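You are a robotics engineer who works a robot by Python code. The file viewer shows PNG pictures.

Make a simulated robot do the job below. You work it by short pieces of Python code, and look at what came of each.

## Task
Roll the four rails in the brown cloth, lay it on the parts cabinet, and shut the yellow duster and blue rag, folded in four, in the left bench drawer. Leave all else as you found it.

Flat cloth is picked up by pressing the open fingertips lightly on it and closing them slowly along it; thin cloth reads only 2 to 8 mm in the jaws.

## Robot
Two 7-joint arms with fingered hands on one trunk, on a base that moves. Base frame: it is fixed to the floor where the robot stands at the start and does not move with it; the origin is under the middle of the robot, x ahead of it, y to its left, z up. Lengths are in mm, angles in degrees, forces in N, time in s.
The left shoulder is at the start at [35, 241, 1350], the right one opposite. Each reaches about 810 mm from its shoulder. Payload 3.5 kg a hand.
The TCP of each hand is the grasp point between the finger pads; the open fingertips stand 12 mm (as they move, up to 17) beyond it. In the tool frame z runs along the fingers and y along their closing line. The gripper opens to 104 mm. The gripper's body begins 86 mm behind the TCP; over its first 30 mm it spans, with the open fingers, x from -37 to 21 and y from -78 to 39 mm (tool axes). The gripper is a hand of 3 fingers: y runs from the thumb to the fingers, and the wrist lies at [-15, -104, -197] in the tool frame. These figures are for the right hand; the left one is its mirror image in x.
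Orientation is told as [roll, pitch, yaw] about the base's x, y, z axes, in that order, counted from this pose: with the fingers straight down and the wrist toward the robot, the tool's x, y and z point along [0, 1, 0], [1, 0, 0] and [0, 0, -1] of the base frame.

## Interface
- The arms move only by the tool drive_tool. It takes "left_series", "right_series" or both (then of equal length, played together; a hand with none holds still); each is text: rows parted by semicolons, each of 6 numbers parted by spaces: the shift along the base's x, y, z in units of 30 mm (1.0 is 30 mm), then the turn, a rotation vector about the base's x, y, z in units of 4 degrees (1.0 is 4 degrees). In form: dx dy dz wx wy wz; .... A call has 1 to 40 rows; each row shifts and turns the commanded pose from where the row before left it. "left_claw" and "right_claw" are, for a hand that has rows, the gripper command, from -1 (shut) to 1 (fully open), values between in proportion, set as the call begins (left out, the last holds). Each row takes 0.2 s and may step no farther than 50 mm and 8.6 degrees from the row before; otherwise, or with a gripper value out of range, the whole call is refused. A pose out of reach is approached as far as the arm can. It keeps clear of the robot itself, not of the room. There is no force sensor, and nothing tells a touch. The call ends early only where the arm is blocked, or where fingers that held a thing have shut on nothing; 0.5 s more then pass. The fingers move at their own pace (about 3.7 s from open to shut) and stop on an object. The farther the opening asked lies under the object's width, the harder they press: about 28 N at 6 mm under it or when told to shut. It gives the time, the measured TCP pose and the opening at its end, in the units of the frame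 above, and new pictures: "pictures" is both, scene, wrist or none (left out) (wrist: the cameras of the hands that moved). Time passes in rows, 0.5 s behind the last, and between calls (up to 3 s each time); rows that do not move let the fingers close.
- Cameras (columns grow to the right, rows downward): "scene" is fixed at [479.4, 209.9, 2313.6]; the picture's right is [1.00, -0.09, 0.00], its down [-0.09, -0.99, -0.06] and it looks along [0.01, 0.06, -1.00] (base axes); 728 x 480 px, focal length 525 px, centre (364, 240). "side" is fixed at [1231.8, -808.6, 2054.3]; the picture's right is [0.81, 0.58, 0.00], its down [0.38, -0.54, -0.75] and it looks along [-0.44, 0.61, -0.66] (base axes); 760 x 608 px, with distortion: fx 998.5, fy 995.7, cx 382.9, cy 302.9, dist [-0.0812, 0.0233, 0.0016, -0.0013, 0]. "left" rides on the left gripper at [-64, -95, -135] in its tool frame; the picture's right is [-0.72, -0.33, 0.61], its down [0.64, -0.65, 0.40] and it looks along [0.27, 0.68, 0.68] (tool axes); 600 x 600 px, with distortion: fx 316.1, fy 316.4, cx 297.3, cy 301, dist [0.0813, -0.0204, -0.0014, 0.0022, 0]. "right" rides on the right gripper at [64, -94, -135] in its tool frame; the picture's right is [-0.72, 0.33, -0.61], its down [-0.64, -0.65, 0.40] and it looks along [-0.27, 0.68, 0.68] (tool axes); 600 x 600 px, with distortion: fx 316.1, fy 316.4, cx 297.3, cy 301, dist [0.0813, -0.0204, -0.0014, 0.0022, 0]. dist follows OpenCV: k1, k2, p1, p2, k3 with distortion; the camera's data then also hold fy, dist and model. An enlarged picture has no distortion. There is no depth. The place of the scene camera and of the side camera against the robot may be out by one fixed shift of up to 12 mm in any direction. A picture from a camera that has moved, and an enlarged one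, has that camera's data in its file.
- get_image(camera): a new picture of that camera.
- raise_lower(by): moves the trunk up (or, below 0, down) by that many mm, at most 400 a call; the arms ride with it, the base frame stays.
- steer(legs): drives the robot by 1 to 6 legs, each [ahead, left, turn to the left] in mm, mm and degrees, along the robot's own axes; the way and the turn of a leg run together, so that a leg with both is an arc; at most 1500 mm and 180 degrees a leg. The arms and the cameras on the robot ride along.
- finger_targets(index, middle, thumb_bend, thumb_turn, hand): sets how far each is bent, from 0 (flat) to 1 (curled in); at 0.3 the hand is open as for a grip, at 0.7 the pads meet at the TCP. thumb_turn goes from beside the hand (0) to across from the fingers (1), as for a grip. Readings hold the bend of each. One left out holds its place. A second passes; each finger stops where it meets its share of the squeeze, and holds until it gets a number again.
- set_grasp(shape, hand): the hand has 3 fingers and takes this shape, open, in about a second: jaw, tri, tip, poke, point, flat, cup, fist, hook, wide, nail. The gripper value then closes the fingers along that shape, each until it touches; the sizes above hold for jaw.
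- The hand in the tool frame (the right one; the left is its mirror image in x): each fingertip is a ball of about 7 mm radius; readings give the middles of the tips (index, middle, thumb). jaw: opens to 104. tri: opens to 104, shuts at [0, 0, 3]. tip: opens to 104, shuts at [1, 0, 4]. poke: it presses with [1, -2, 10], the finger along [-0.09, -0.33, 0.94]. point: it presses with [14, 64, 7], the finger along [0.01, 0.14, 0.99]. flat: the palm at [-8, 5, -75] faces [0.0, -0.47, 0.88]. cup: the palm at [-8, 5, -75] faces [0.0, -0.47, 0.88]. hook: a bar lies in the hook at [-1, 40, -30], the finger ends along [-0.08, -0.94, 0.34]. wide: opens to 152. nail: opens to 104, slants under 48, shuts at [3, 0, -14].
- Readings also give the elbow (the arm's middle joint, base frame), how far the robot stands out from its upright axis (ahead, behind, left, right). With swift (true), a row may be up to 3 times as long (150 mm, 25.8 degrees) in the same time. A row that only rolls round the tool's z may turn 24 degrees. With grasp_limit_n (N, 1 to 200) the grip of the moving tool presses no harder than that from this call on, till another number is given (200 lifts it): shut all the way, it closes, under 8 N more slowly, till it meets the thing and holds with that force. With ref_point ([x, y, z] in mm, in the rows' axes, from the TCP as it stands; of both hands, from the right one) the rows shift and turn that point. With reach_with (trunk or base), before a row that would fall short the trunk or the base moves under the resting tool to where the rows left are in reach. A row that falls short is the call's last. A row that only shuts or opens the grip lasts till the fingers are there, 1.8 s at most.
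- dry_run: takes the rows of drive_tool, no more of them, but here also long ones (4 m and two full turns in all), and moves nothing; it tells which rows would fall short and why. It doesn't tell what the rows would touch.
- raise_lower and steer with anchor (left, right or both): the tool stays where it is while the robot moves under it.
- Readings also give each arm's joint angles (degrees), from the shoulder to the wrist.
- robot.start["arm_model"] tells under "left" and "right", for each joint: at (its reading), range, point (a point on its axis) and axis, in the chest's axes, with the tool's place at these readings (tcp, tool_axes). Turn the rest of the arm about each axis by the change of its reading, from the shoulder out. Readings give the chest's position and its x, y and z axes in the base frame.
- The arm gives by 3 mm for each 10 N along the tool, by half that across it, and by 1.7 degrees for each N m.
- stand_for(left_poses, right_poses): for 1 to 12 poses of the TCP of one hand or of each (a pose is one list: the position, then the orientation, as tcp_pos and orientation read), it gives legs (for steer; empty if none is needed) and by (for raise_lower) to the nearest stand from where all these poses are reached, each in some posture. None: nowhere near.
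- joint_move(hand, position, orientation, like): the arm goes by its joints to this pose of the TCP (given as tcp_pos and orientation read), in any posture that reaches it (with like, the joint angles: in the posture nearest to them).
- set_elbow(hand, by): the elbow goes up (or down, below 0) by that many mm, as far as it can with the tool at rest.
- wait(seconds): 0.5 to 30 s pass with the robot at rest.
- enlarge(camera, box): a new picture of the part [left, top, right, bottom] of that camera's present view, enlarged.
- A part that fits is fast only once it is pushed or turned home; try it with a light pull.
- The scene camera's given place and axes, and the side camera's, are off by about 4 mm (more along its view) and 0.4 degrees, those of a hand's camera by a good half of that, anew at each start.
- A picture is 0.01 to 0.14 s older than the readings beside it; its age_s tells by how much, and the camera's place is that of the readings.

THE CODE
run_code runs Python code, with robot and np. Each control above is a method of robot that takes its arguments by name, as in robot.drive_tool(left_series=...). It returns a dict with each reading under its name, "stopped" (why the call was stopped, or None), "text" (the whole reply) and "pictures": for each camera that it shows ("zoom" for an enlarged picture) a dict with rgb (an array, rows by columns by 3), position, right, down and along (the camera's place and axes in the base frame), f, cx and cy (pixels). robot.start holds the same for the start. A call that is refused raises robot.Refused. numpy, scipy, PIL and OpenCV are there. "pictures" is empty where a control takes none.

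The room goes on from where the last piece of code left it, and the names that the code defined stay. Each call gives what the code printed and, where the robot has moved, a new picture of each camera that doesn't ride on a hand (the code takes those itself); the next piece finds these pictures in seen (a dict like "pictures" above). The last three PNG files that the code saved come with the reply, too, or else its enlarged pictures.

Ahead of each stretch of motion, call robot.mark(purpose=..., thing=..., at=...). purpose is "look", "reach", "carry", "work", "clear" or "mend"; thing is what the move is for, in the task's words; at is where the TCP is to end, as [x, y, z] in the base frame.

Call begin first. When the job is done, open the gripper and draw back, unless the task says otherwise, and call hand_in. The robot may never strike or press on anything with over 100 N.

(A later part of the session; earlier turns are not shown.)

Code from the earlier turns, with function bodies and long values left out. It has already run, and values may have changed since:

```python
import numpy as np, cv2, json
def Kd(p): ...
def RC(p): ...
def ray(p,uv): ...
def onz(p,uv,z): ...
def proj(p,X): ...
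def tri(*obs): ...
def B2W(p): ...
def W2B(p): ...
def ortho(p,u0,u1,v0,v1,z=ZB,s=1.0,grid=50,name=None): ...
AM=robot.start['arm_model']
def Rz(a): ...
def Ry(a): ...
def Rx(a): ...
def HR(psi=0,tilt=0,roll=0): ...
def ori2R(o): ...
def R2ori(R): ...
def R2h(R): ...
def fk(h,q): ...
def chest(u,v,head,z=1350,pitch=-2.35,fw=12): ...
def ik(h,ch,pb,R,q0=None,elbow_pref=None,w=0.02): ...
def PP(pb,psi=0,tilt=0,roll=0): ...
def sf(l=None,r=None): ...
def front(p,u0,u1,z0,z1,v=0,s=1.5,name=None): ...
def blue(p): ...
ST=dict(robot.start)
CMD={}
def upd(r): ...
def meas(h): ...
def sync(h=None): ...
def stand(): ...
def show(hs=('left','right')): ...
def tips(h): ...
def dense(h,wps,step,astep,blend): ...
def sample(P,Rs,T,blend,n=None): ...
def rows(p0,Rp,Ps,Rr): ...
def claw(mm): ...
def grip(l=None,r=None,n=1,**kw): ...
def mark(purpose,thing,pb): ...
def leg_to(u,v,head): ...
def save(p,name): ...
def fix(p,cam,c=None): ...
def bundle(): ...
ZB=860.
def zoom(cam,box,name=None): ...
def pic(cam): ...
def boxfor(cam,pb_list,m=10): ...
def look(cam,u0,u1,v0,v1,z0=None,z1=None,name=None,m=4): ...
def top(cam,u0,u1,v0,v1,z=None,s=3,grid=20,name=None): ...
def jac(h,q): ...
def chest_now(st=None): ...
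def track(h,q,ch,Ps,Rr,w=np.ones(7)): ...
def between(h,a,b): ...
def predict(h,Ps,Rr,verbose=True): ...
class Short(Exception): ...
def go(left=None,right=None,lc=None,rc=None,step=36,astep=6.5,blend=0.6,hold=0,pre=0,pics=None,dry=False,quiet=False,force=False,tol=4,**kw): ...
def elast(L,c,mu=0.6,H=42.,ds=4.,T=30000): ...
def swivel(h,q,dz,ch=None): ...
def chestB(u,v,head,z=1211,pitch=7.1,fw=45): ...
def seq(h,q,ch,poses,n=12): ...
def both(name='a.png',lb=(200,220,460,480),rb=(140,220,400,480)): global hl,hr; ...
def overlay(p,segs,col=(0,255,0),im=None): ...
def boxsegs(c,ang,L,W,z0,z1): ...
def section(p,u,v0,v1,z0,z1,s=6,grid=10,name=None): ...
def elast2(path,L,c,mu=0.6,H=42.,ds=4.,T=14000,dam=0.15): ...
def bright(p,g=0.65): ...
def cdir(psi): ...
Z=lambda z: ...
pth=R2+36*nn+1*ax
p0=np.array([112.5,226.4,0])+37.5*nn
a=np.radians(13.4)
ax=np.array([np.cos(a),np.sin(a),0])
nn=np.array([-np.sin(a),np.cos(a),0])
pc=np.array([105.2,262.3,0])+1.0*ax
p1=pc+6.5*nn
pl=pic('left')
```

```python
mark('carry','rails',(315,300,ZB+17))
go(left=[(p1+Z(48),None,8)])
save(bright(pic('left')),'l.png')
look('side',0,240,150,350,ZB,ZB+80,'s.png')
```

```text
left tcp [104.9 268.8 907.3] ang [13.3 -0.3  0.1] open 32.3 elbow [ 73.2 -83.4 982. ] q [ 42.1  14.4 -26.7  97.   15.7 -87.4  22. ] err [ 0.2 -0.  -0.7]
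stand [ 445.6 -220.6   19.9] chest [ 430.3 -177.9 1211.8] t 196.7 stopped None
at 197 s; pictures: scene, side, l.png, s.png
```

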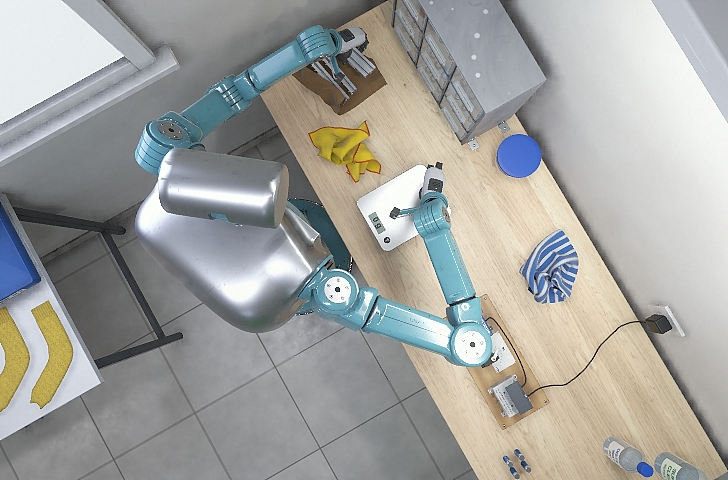

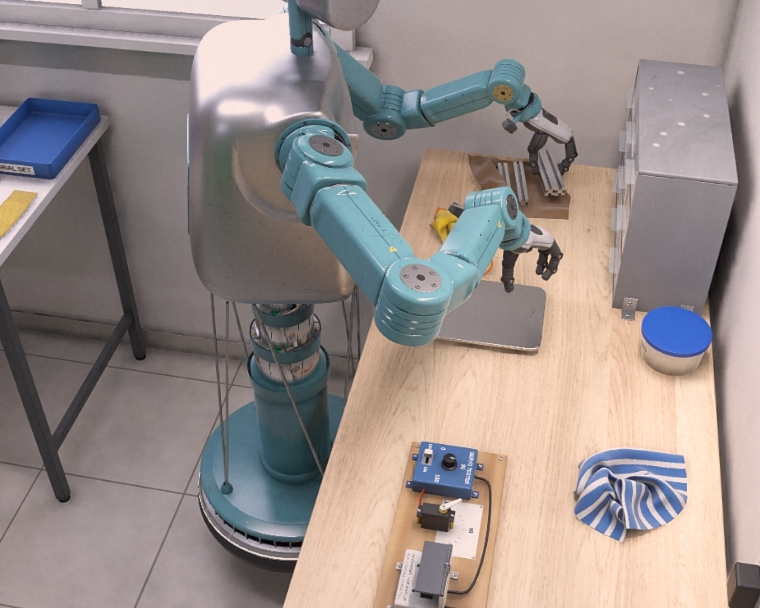

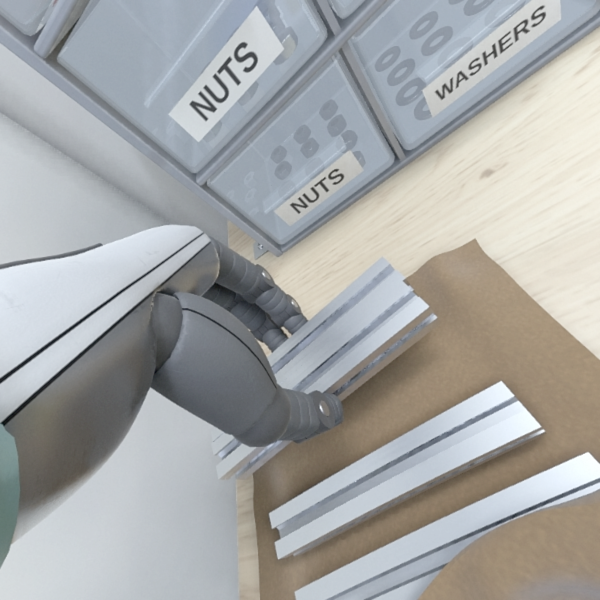

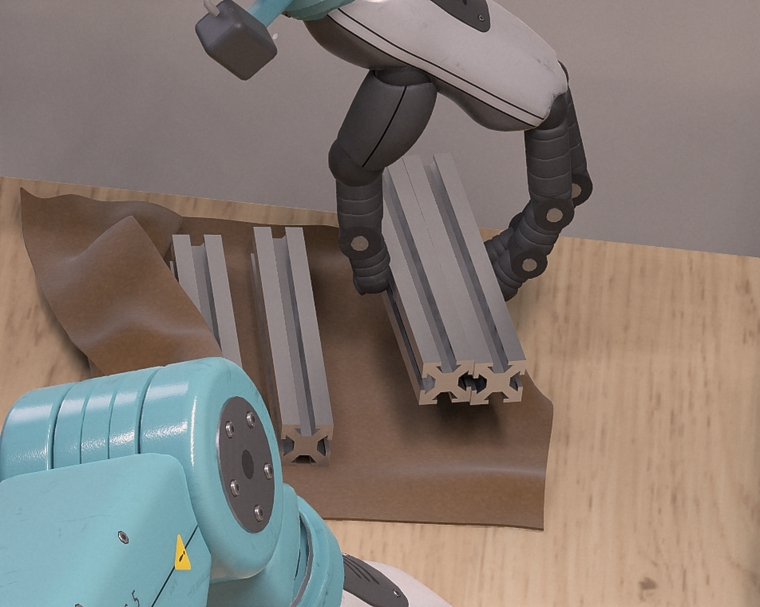

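```python
S0=np.array([322.,264.,0])
mark('carry','rails',S0+Z(16))
Lw=[(p1+np.array([25,2,0])+Z(62),(11,0,0),18),(S0+np.array([-15,0,0])+Z(55),(-2.3,0,0),30),(S0+Z(28),(-2.3,0,0),12),(S0+Z(16.3),None,5)]
go(left=Lw)
pl=pic('left'); ortho(pl,220,440,200,340,z=ZB+20,s=4,grid=10,name='t2.png')
look('side',230,410,220,320,ZB,ZB+60,'s.png')
img,pp=top('scene',0,260,60,340,ZB+22,3,10,'t1.png')
```

```text
left tcp [322.6 263.9 876.2] ang [-2.1  0.2  0. ] open 32.3 elbow [138.5 -48.1 983. ] q [ 45.7   2.3 -54.   94.5  11.8 -84.   36.3] err [ 0.6 -0.1 -0.1]
stand [ 445.6 -220.6   19.9] chest [ 430.2 -177.9 1211. ] t 201.3 stopped None
at 202 s; pictures: scene, side, t2.png, s.png, t1.png
```

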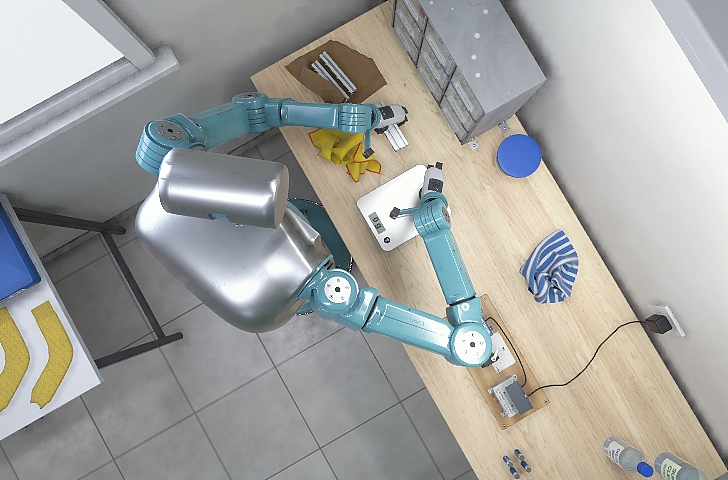

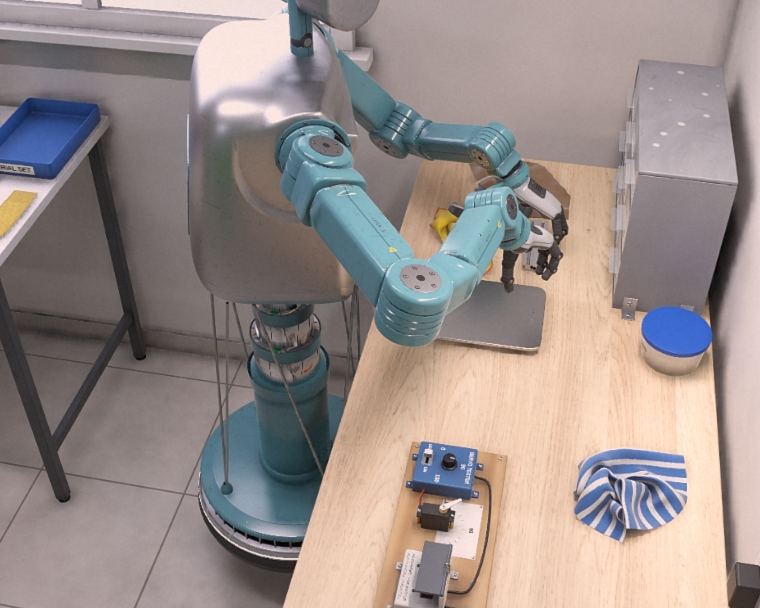

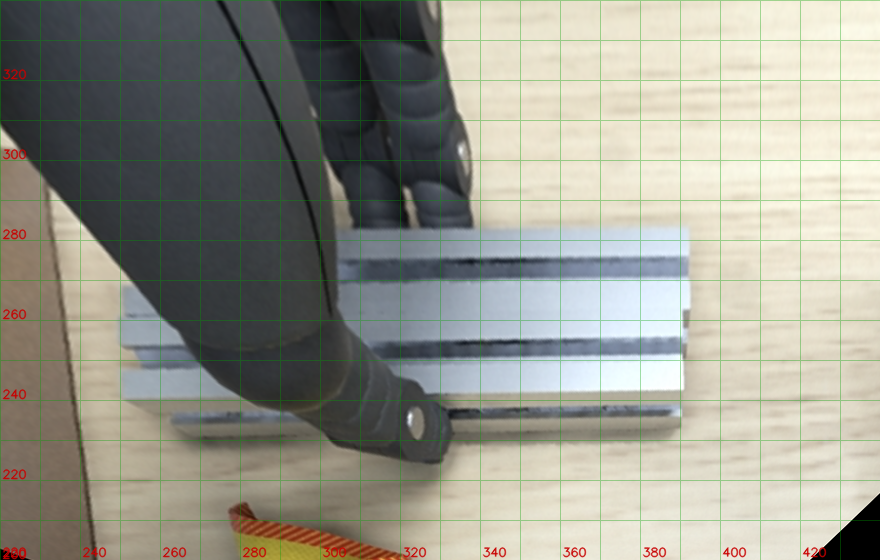

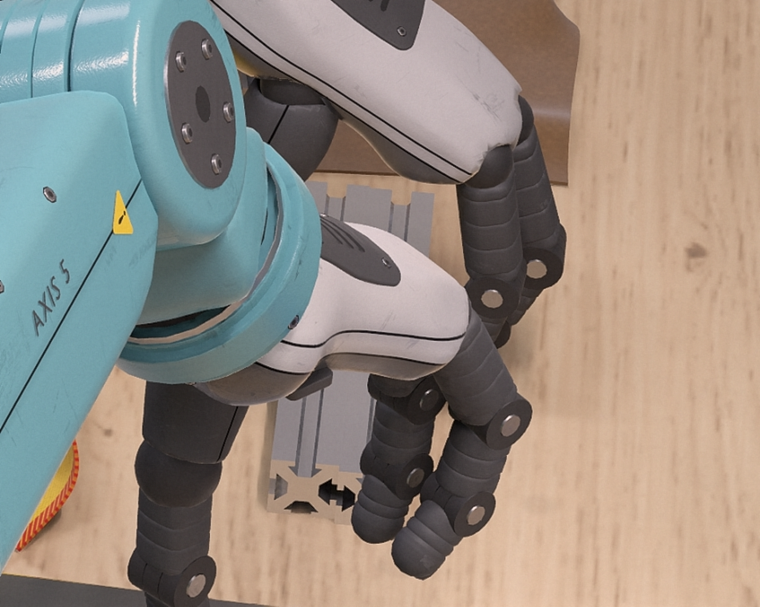

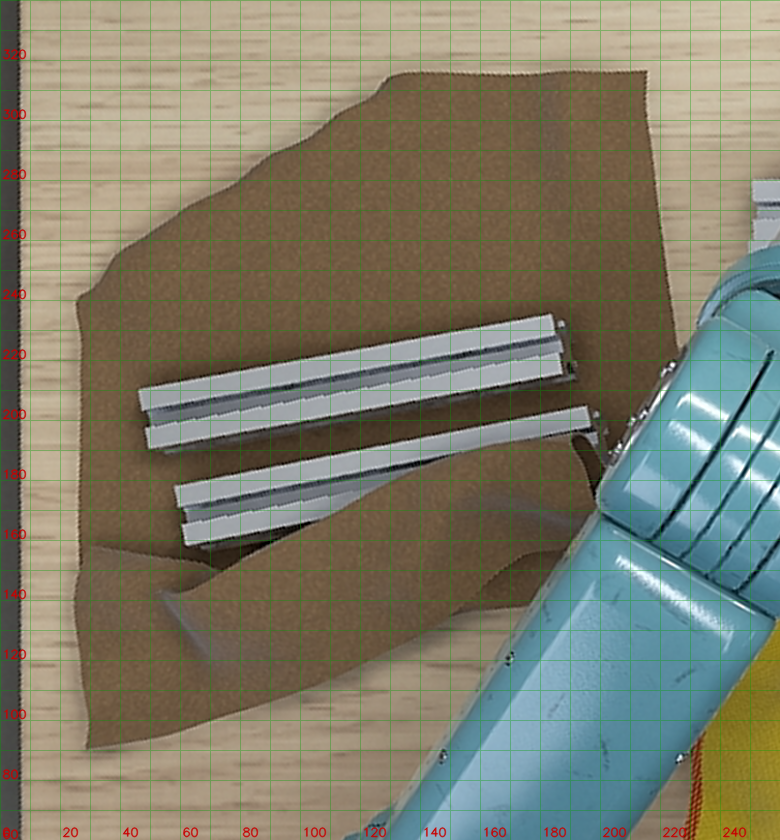

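```python
go(left=[(S0+Z(15.0),None,4)],quiet=True)
mark('clear','rails',S0+Z(50))
grip(l=52)
a=np.radians(10.6); ax=np.array([np.cos(a),np.sin(a),0]); nn=np.array([-np.sin(a),np.cos(a),0])
sn=lambda s,n,z: s*ax+n*nn+Z(z)
for nm,c in (('R3',(116.8,212.8,0)),('R4',(128.6,181.5,0))): print(nm,np.dot(c,ax),np.dot(c,nn))
go(left=[(S0+Z(48),None,14)],quiet=True)
TH=53.5
mark('reach','rails',sn(157,168+TH,36))
go(left=[(S0+np.array([-40,-5,0])+Z(70),(0,0,0),30),(sn(165,170+TH,62),(10.6,0,0),30),(sn(157,168+TH,38),None,12)],lc=claw(90),hold=1)
print(tips('left'), tips('left')@nn)
save(bright(pic('left')),'l.png')
look('side',0,240,80,300,ZB,ZB+60,'s.png')
img,pp=top('scene',220,440,200,340,ZB+20,4,10,'t1.png')
```

```text
left tcp [322.5 263.8 874.8] ang [-2.1  0.2  0.1] open 50.2 elbow [138.5 -48.1 983. ] q [ 45.6   2.3 -54.1  94.4  11.7 -83.9  36.3] err [ 0.5 -0.2 -0.2]
stand [ 445.6 -220.6   19.9] chest [ 430.2 -177.8 1211. ] t 206.8 stopped None
R3 153.9516961910548 187.68312454745944
R4 159.79265603684138 154.7466221818483
left tcp [114.  246.7 897.5] ang [10.5  0.1 -0.1] open 91.2 elbow [  25.8 -105.9  999. ] q [ 44.   25.7 -38.4 102.9  24.5 -83.   32.2] err [ 0.4  0.1 -0.5]
stand [ 445.6 -220.6   19.9] chest [ 430.3 -177.8 1211.4] t 210.7 stopped None
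[[110.4 299.3 894. ]
 [ 94.4 295.5 894.2]
 [123.7 194.3 894.5]] [273.9 273.1 168.3]
at 211 s; pictures: scene, side, l.png, s.png, t1.png
```

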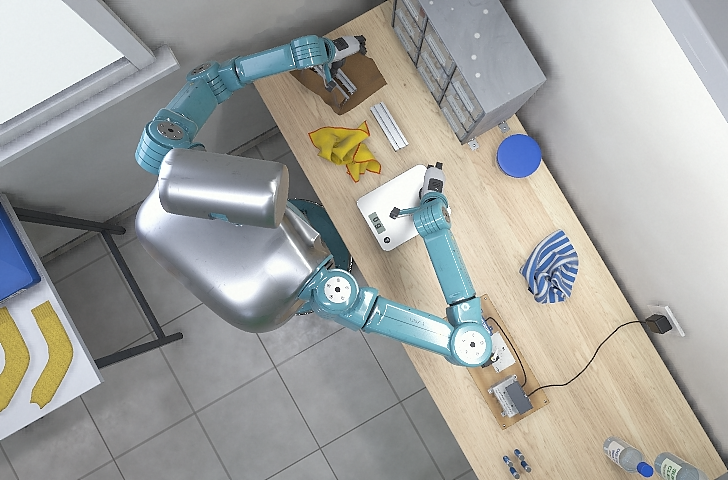

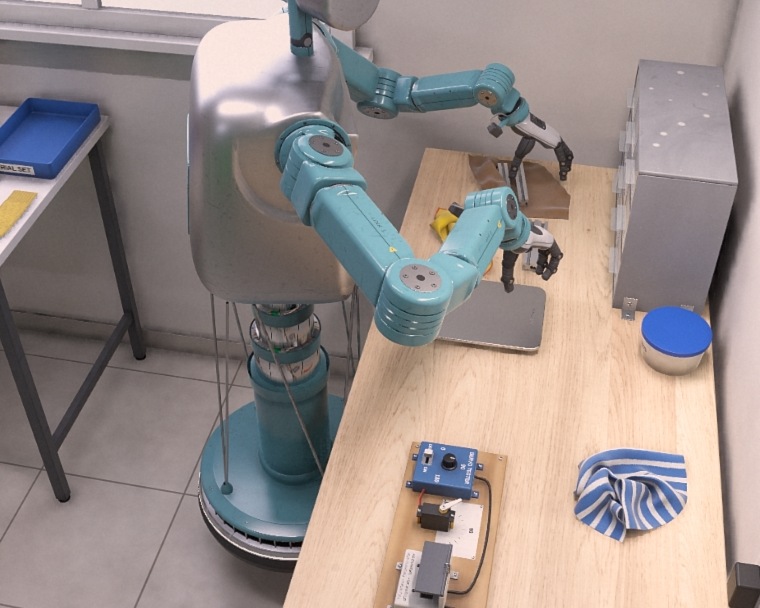

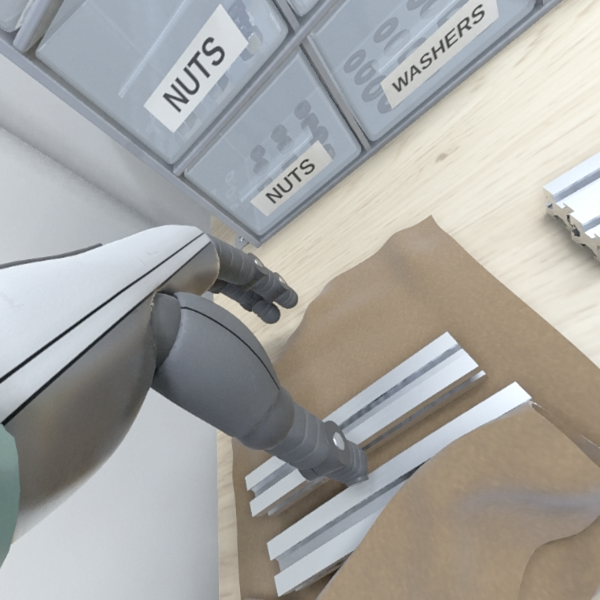

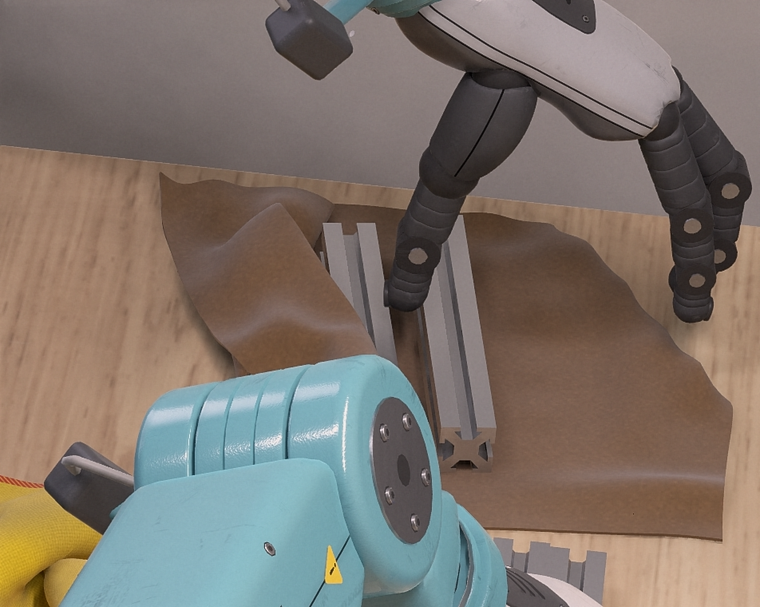

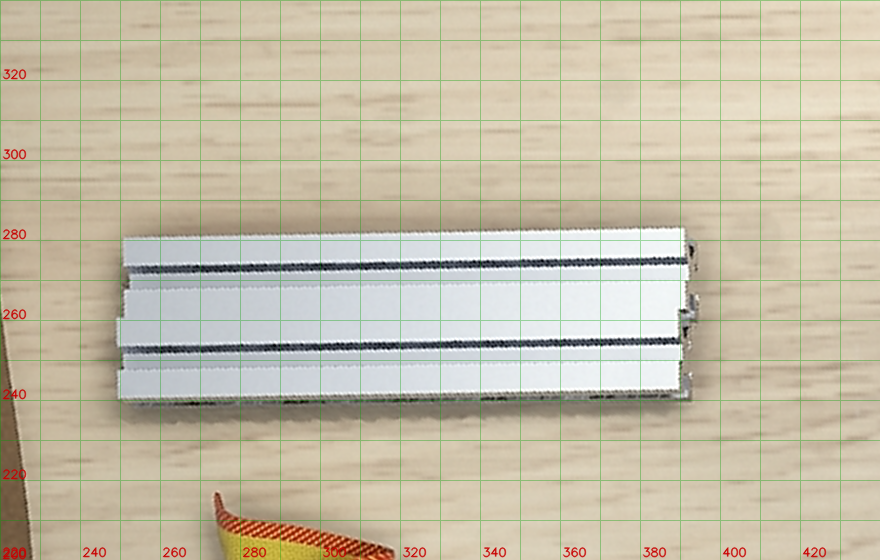

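```python
Lw=[(sn(157,168+TH,32.8),None,5),(sn(157,136+TH,32.8),None,8),(sn(157,120+TH,24),None,8),(sn(157,120+TH,19),None,8),(sn(157,134+TH,17.5),None,8)]
go(left=Lw,dry=True,blend=0.3)
```

```text
11 rows: ['every row is in reach']
left pred elbow end [  20.6 -136.7  986.3] leftmost [  16.9 -144.2  986. ] lowest z 985 q end [ 37.8  29.  -38.6 109.8  22.4 -82.5  34.8] err 0.1
(h, q, dz, ch=None)
at 211 s; pictures: scene, side
```

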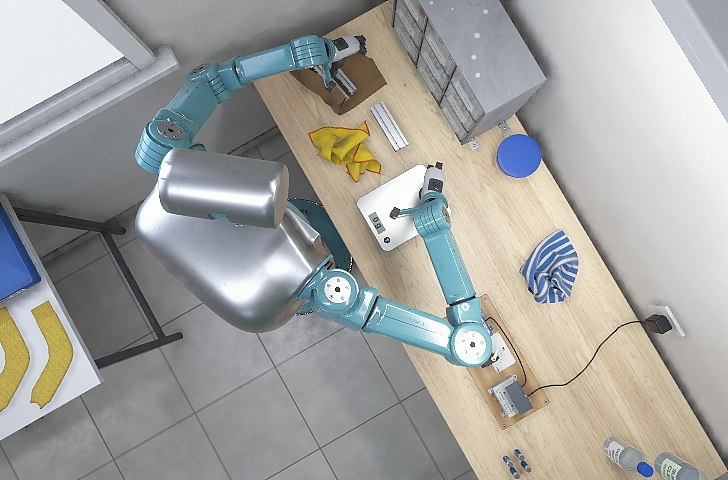

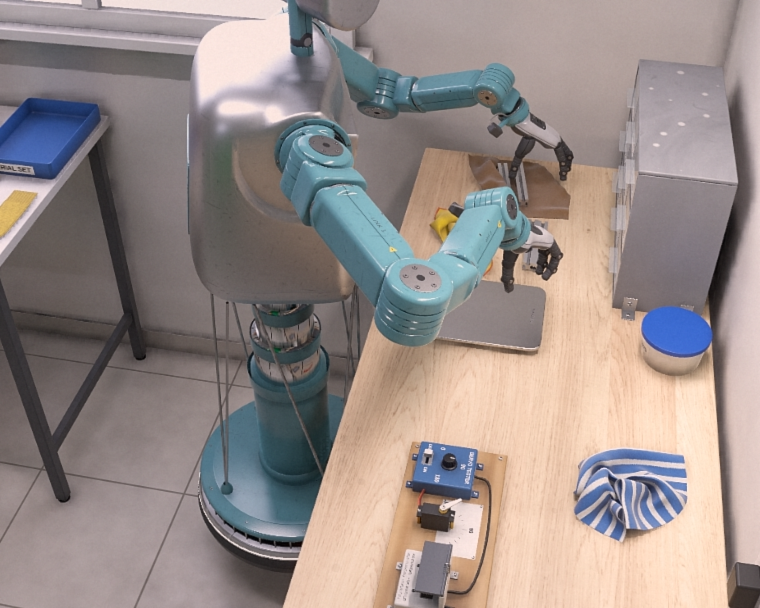

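```python
print(swivel('left',ST['left_joint angles'],-40))
mark('reach','rails',sn(157,134+TH,17.5))
upd(robot.set_elbow(hand='left',by=-40)); show(['left'])
go(left=Lw,blend=0.3)
print(tips('left'), tips('left')@nn)
save(bright(pic('left')),'l.png')
look('side',0,240,80,300,ZB,ZB+60,'s.png')
```

```text
(array([ 35.2,  11. , -20.7, 102.9,  12.4, -88.8,  14.9]), array([  96.6, -103.1,  959. ]))
left tcp [114.3 246.6 897.7] ang [10.5 -0.  -0.3] open 91.2 elbow [  90.1 -104.2  962. ] q [ 35.8  12.3 -22.1 102.8  13.7 -88.4  16.5] err [ 0.7  0.  -0.3]
stand [ 445.6 -220.6   19.9] chest [ 430.5 -177.9 1211.7] t 211.7 stopped None
left tcp [119.8 213.4 877.8] ang [10.5  0.1 -0.1] open 91.2 elbow [  90.1 -138.2  946. ] q [ 28.8  14.7 -22.1 109.7  12.7 -87.7  17.8] err [-0.   0.2  0.3]
stand [ 445.6 -220.6   19.9] chest [ 430.4 -178.  1211.7] t 214.3 stopped None
[[116.3 266.  874.3]
 [100.2 262.1 874.5]
 [129.5 161.  874.8]] [240.  239.2 134.4]
at 214 s; pictures: scene, side, l.png, s.png
```

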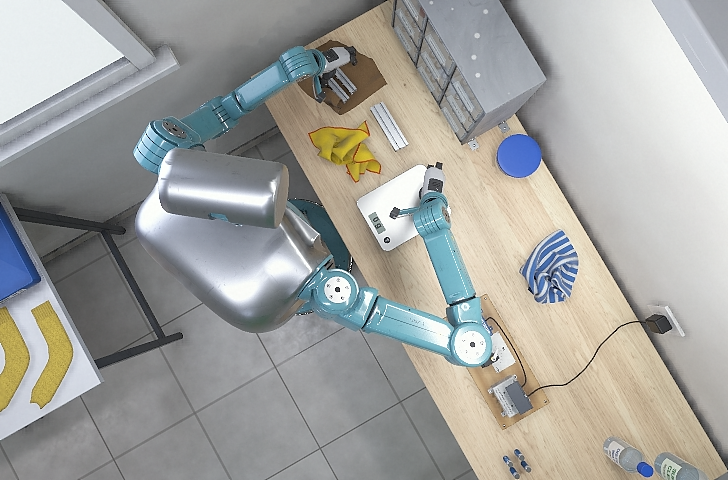

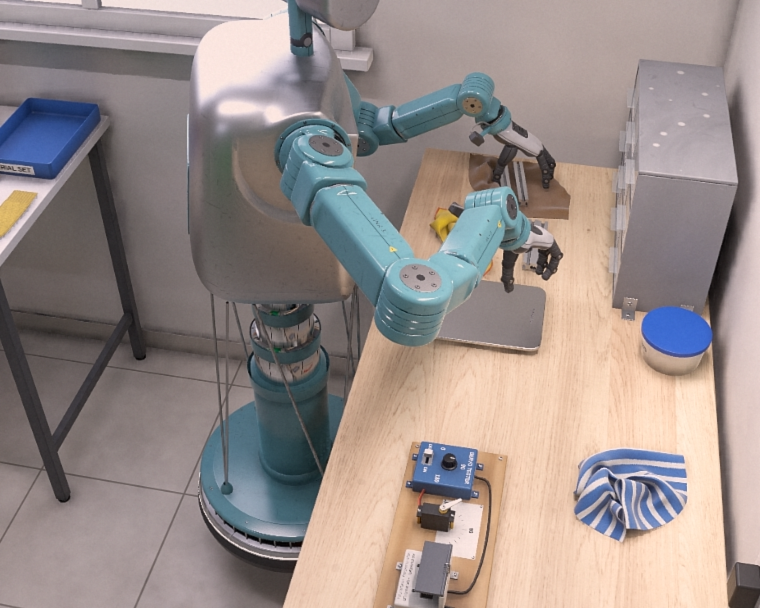

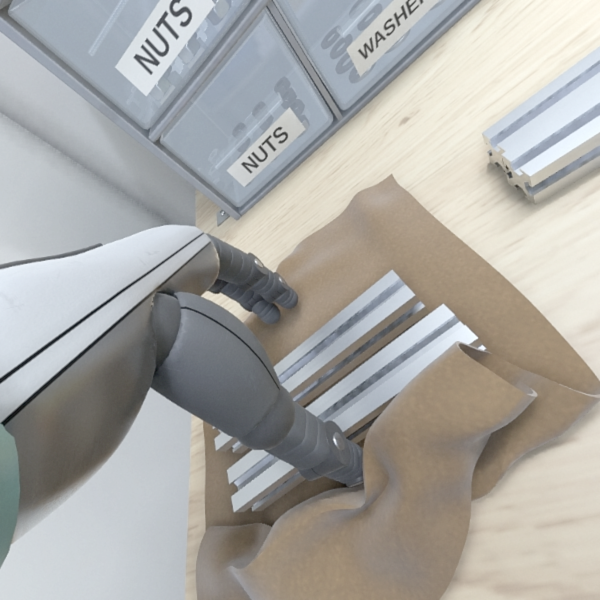

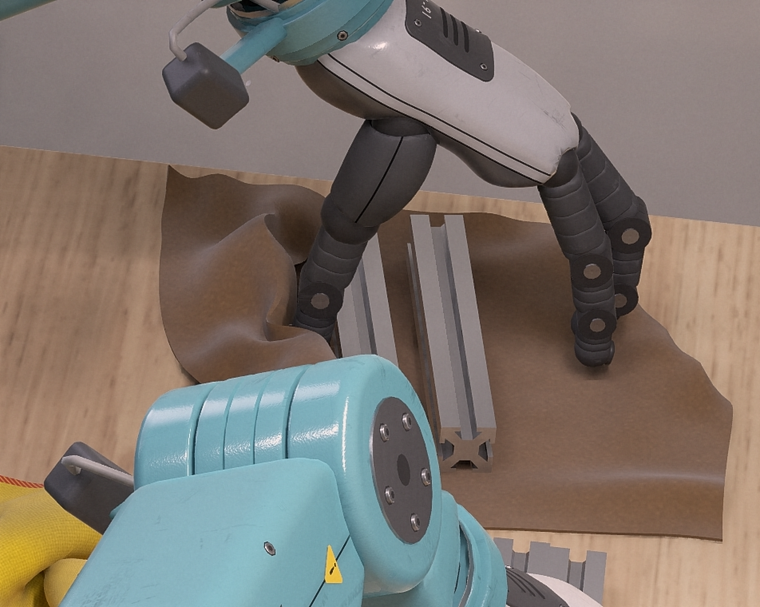

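```python
go(left=[(sn(157,135+TH,16.8),None,4)],lc=claw(0),hold=2,grasp_limit_n=16)
grip(l=0)
print(tips('left'))
pl=pic('left'); save(bright(pl),'l.png'); ortho(pl,0,260,130,340,z=ZB+22,s=3,grid=10,name='t2.png')
look('side',0,240,80,300,ZB,ZB+60,'s.png')
```

```text
left tcp [120.2 214.3 876.4] ang [10.6  0.1 -0.1] open 31.7 elbow [  90.2 -138.2  945. ] q [ 28.8  14.6 -22.3 109.4  12.5 -87.4  17.9] err [ 0.6  0.2 -0.4]
stand [ 445.6 -220.6   19.9] chest [ 430.3 -177.9 1211.7] t 220.3 stopped None
left tcp [120.3 214.3 876.4] ang [10.5  0.1 -0.1] open 31.7 elbow [  90.2 -138.2  945. ] q [ 28.8  14.6 -22.2 109.4  12.5 -87.4  17.9] err [ 0.7  0.1 -0.4]
stand [ 445.6 -220.6   19.9] chest [ 430.3 -177.9 1211.7] t 220.9 stopped None
[[122.6 235.2 872.2]
 [105.7 231.9 872.6]
 [125.4 185.1 873.4]]
at 222 s; pictures: scene, side, l.png, t2.png, s.png
```

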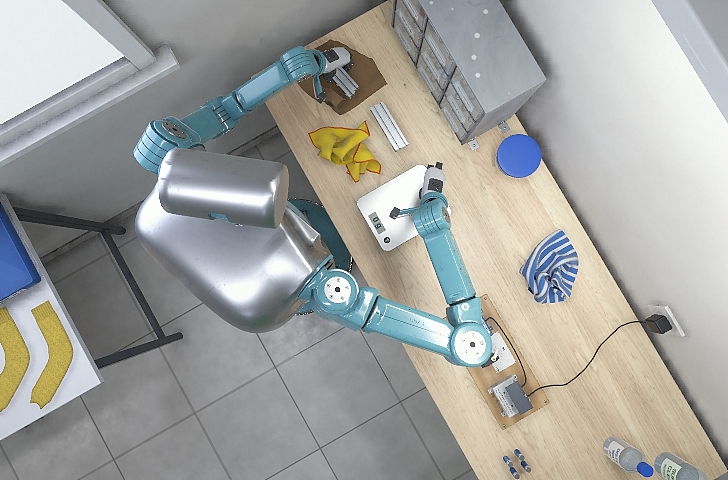

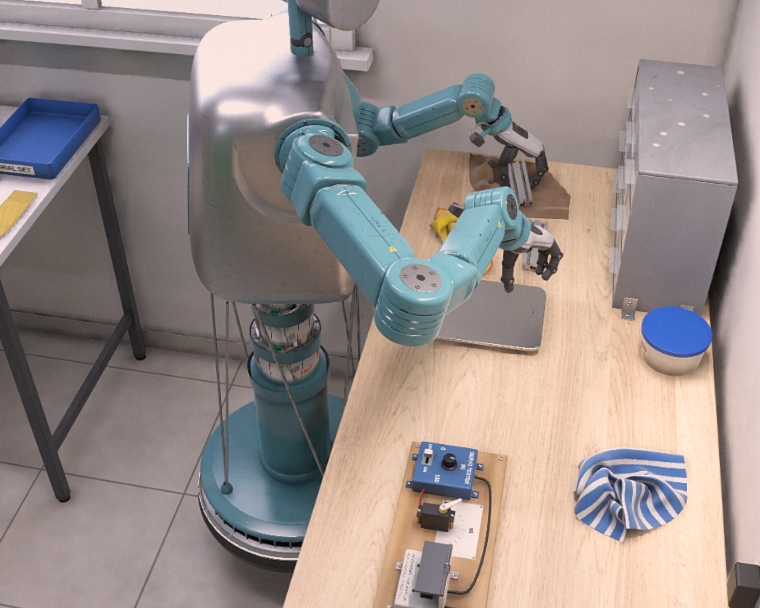

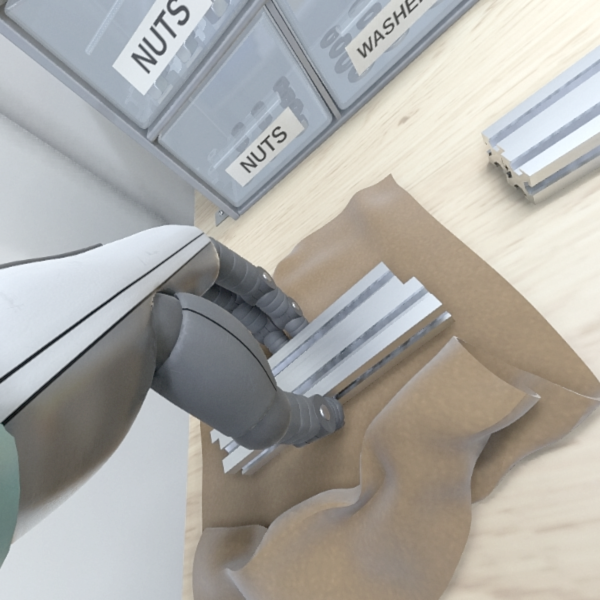

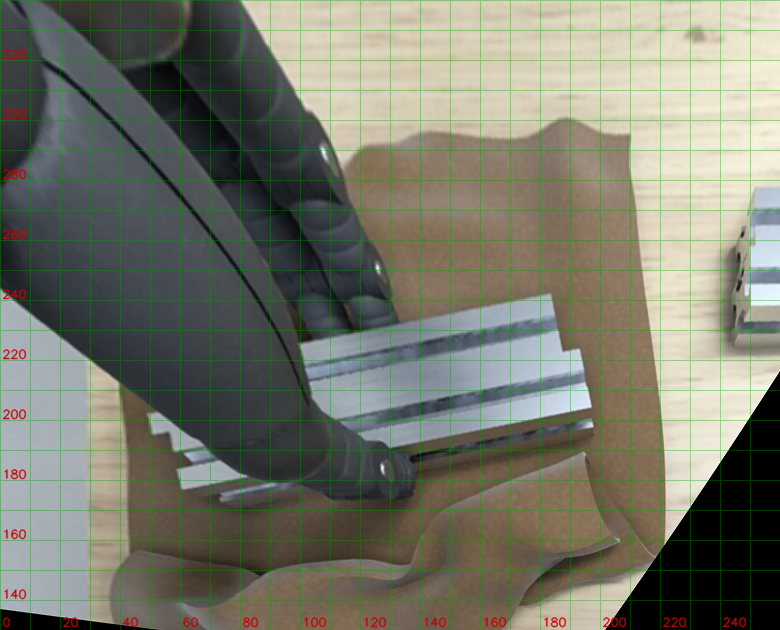

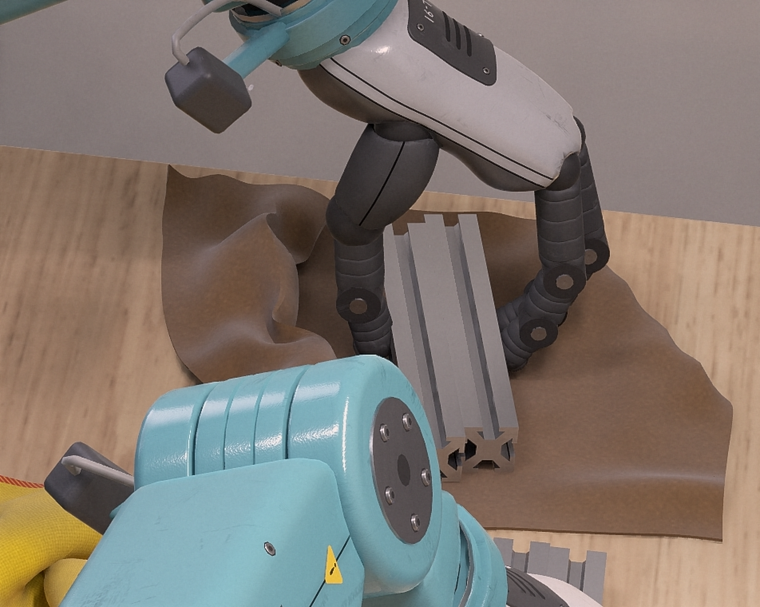

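```python
S1=np.array([319.6,266.8,0])
mark('carry','rails',S1+Z(35))
p=CMD['left'][0].copy()
go(left=[(p+[0,2,30],None,10),(p+[40,15,65],(8,0,0),24),(S1+np.array([-20,0,0])+Z(78),(0,0,0),30),(S1+Z(55),(0,0,0),14),(S1+Z(39),None,6)])
pl=pic('left'); save(bright(pl),'l.png'); ortho(pl,220,440,200,340,z=ZB+44,s=4,grid=10,name='t2.png')
img,pp=top('scene',220,440,200,340,ZB+44,4,10,'t1.png')
```

```text
left tcp [320.1 266.5 897.9] ang [ 0.1 -0.2 -0.1] open 31.7 elbow [ 128.   -32.4 1001. ] q [ 50.7   3.4 -56.6  95.4  15.4 -87.3  41.5] err [ 0.5 -0.3 -1.1]
stand [ 445.6 -220.6   19.9] chest [ 430.2 -177.8 1211.2] t 226.2 stopped None
at 227 s; pictures: scene, side, l.png, t2.png, t1.png
```

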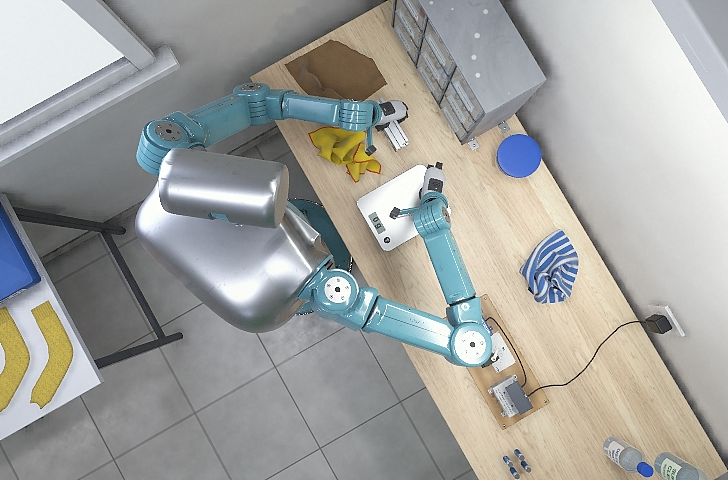

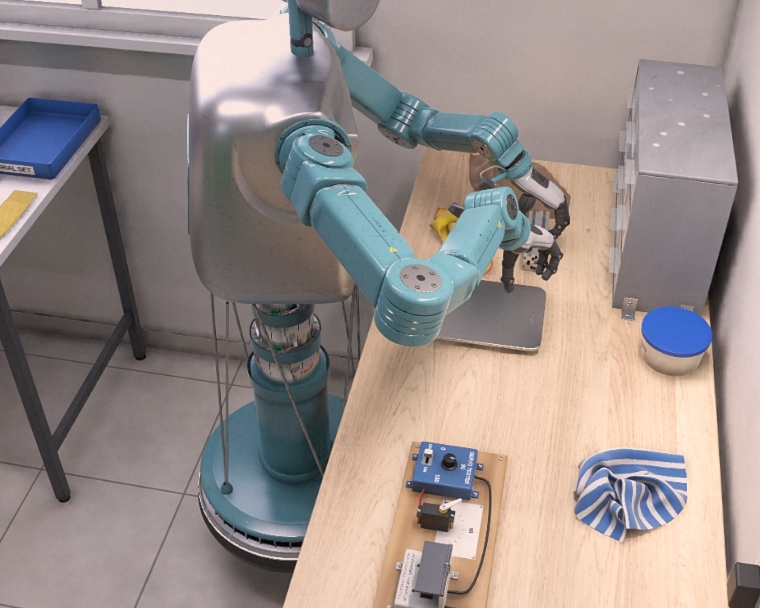

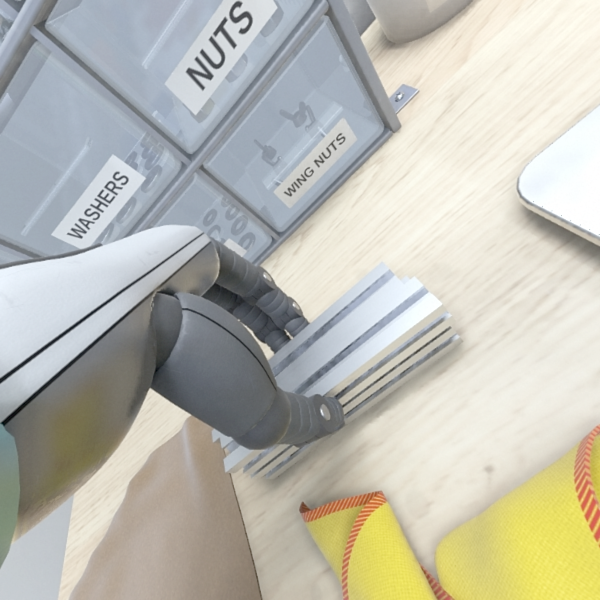

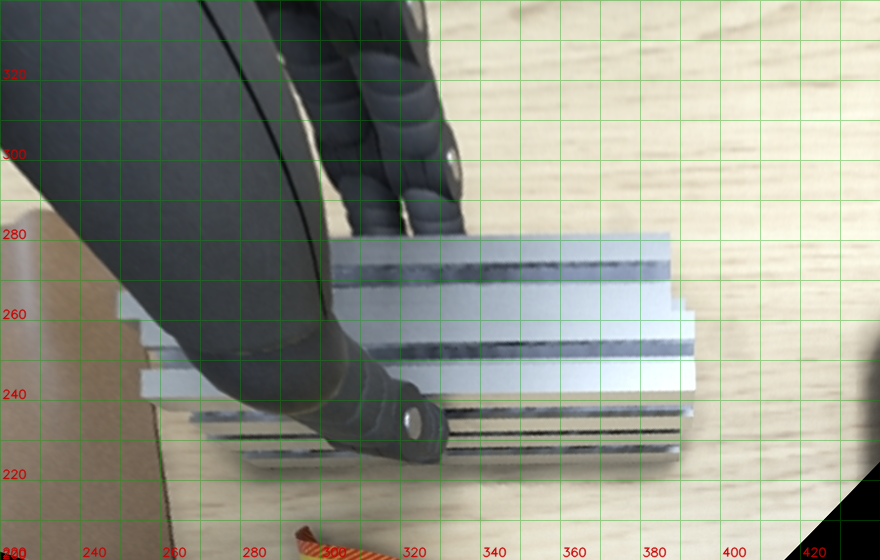

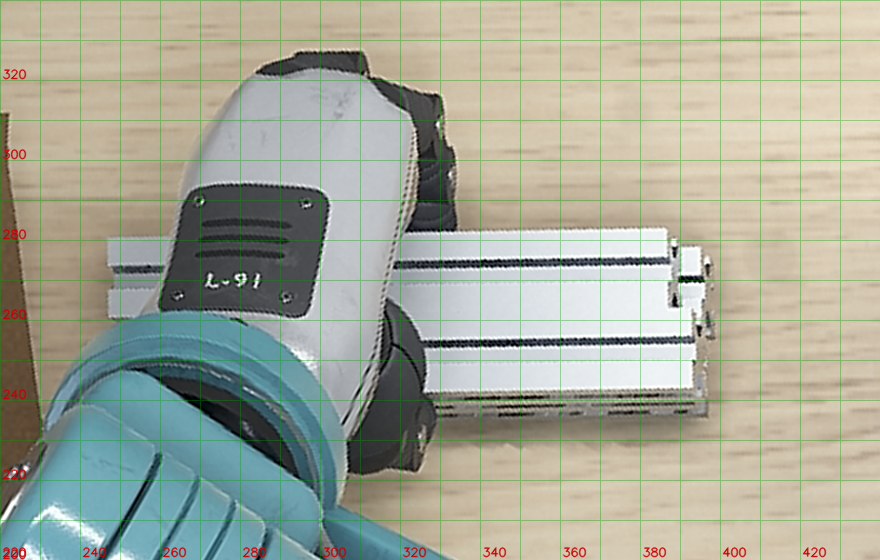

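```python
go(left=[(S1+np.array([0,0.3,0])+Z(35.6),None,3)],quiet=True)
mark('clear','rails',S1+Z(70))
grip(l=58)
img,pp=top('scene',0,260,60,340,ZB+8,3.5,10,'t1.png')
look('side',0,240,80,320,ZB,ZB+40,'s.png')
pl=pic('left'); save(bright(pl),'l.png')
```

```text
left tcp [319.3 267.  894.9] ang [ 0.2 -0.2 -0.1] open 58.2 elbow [ 127.6  -33.3 1000. ] q [ 50.5   3.5 -56.6  95.1  15.2 -86.7  41.4] err [-0.3 -0.1 -0.7]
stand [ 445.6 -220.6   19.9] chest [ 430.2 -177.8 1211.2] t 231.9 stopped None
at 232 s; pictures: scene, side, t1.png, s.png, l.png
```

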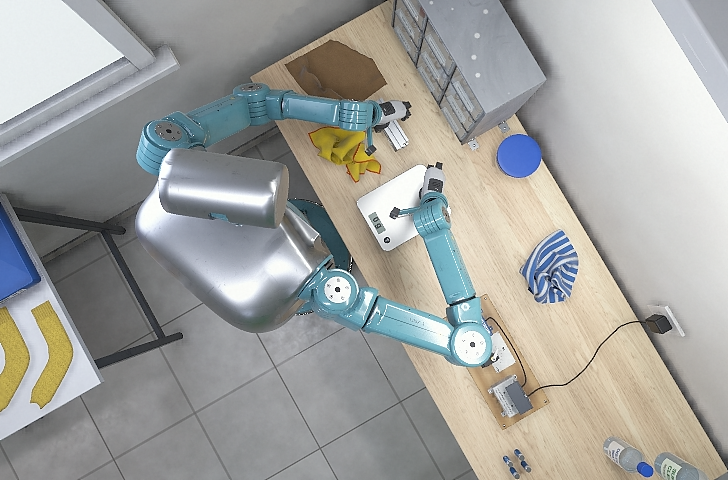

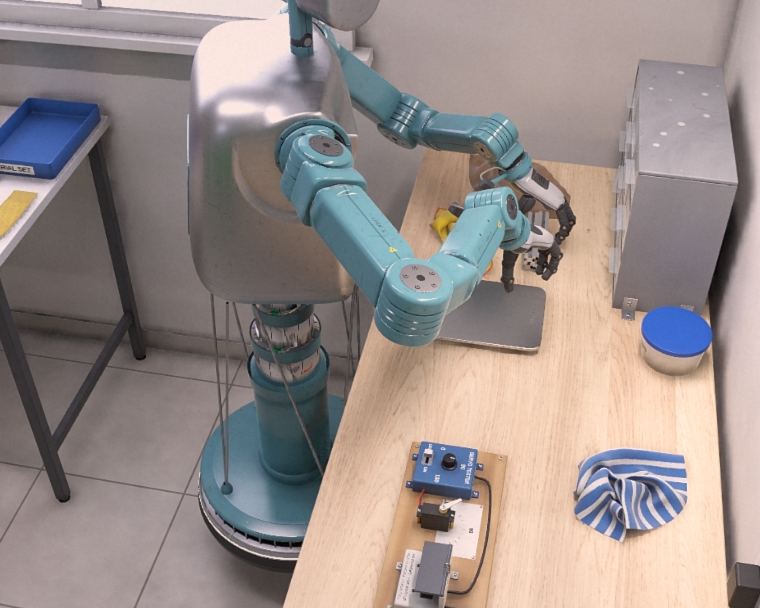

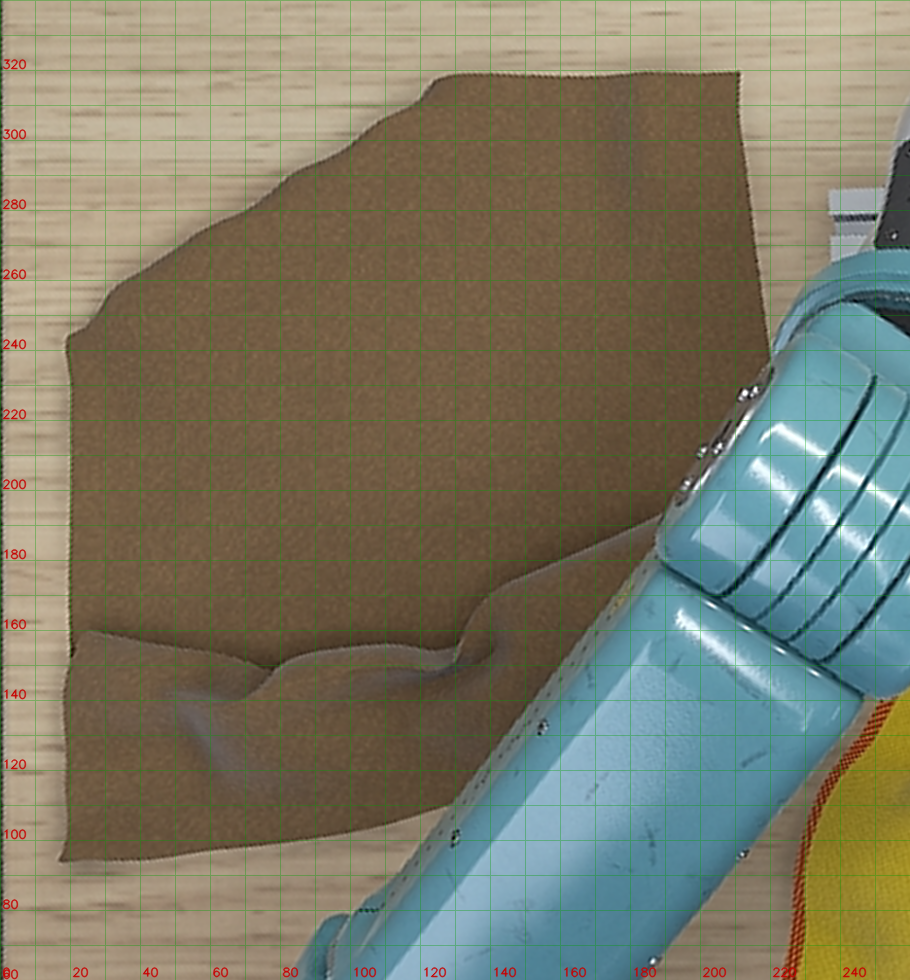

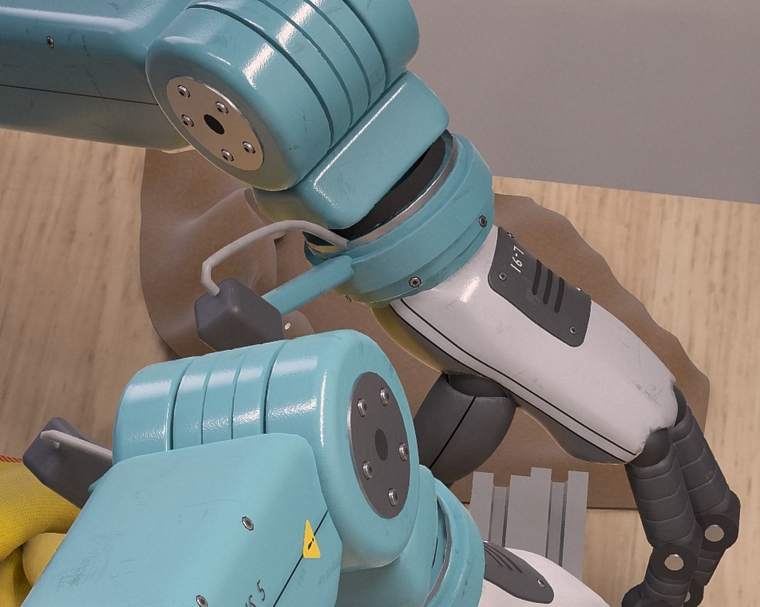

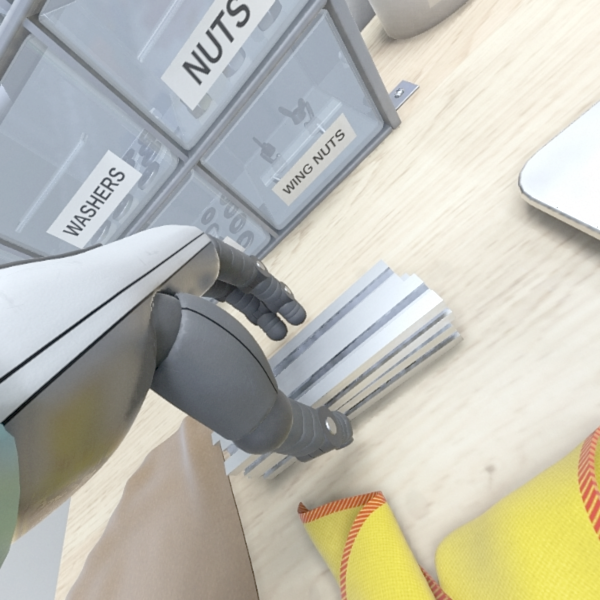

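```python
ch=chest_now()
ql=seq('left',ST['left_joint angles'],ch,[('up',(319,267,ZB+85),(0,0,0)),('hover',(38,125,ZB+70),(3,0,0)),('pinch',(38,125,ZB+13),(3,0,0)),('lift',(40,280,ZB+290),(0,25,0)),('behind',(230,375,ZB+290),(0,30,0)),('low',(230,375,ZB+190),(0,30,0)),('end',(230,225,ZB+50),(0,0,0))])
qr=seq('right',ST['right_joint angles'],ch,[('hover',(195,165,ZB+70),(25,0,0)),('pinch',(195,165,ZB+13),(25,0,0)),('lift',(220,280,ZB+290),(10,25,0)),('behind',(410,375,ZB+290),(0,30,0)),('low',(410,375,ZB+190),(0,30,0)),('end',(410,225,ZB+50),(0,0,0))])
print(AM['left']['range'],AM['right']['range'])
```

```text
left up q [ 54.8   2.2 -53.9  98.4  18.3 -93.9  40.8] elbow [ 128.1  -16.3 1018.1] min u 127 wrist [ 303.9  162.6 1142.2] err 0.0
left hover q [ 28.8  53.4 -23.5 124.5  46.2 -77.   25.9] elbow [ -56.2 -233.2 1043.1] min u -56 wrist [  28.4   20.  1127.3] err 0.1
left pinch q [ 22.5  51.6 -26.  119.9  40.  -68.6  24.2] elbow [ -43.8 -246.7 1025.5] min u -55 wrist [  28.4   20.  1070.2] err 0.0
left lift q [ 63.3  36.6 -25.  107.   46.1 -77.5  18. ] elbow [ -38.2  -90.9 1092. ] min u -49 wrist [  24.9  102.  1284.7] err 0.1
left behind q [ 71.3   8.7 -43.   95.8  19.  -76.4  33.4] elbow [  77.    13.2 1096.9] min u -31 wrist [ 214.9  186.  1268.6] err 0.0
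left low q [ 59.4  11.4 -47.1  96.5  11.  -65.7  36.5] elbow [  75.3  -20.4 1041.1] min u 75 wrist [ 214.9  185.9 1168.6] err 0.1
left end q [ 47.   19.6 -50.3 111.   23.2 -88.8  37.9] elbow [ 53.2 -79.5 997.1] min u 53 wrist [ 214.9  120.6 1107.2] err 0.0
right hover q [ 77.1  -2.4 -86.5  95.5  33.3 -95.4  87.3] elbow [ 514.3  174.7 1108. ] min u 514 wrist [ 252.9   76.5 1127.3] err 0.2
right pinch q [ 72.3  -2.3 -91.5  91.1  28.2 -89.3  89. ] elbow [ 518.1  164.9 1082.1] min u 515 wrist [ 252.8   76.7 1070.2] err 0.0
right lift q [  98.7    0.7  -77.5   95.6   28.6 -109.3   86. ] elbow [ 523.4  198.1 1223.8] min u 519 wrist [ 265.8  107.2 1284.7] err 0.1
right behind q [  95.9   34.2  -76.7  117.4   25.8 -107.    84.3] elbow [ 696.3  222.3 1209.9] min u 537 wrist [ 425.1  185.9 1268.6] err 0.0
right low q [  85.8   35.3  -85.2  118.2   14.  -102.3   92.3] elbow [ 703.1  217.1 1159.7] min u 697 wrist [ 425.1  185.8 1168.6] err 0.1
right end q [  69.5   31.8  -83.4  125.9   30.1 -108.   103.2] elbow [ 693.6  196.6 1086.2] min u 694 wrist [ 425.1  120.5 1107.3] err 0.0
[[-66.0, 170.0], [-23.0, 147.0], [-147.0, 147.0], [2.0, 144.0], [-164.0, 164.0], [-115.0, 115.0], [-172.0, 172.0]] [[-66.0, 170.0], [-23.0, 147.0], [-147.0, 147.0], [2.0, 144.0], [-164.0, 164.0], [-115.0, 115.0], [-172.0, 172.0]]
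at 232 s; pictures: none, as the robot has not moved
```

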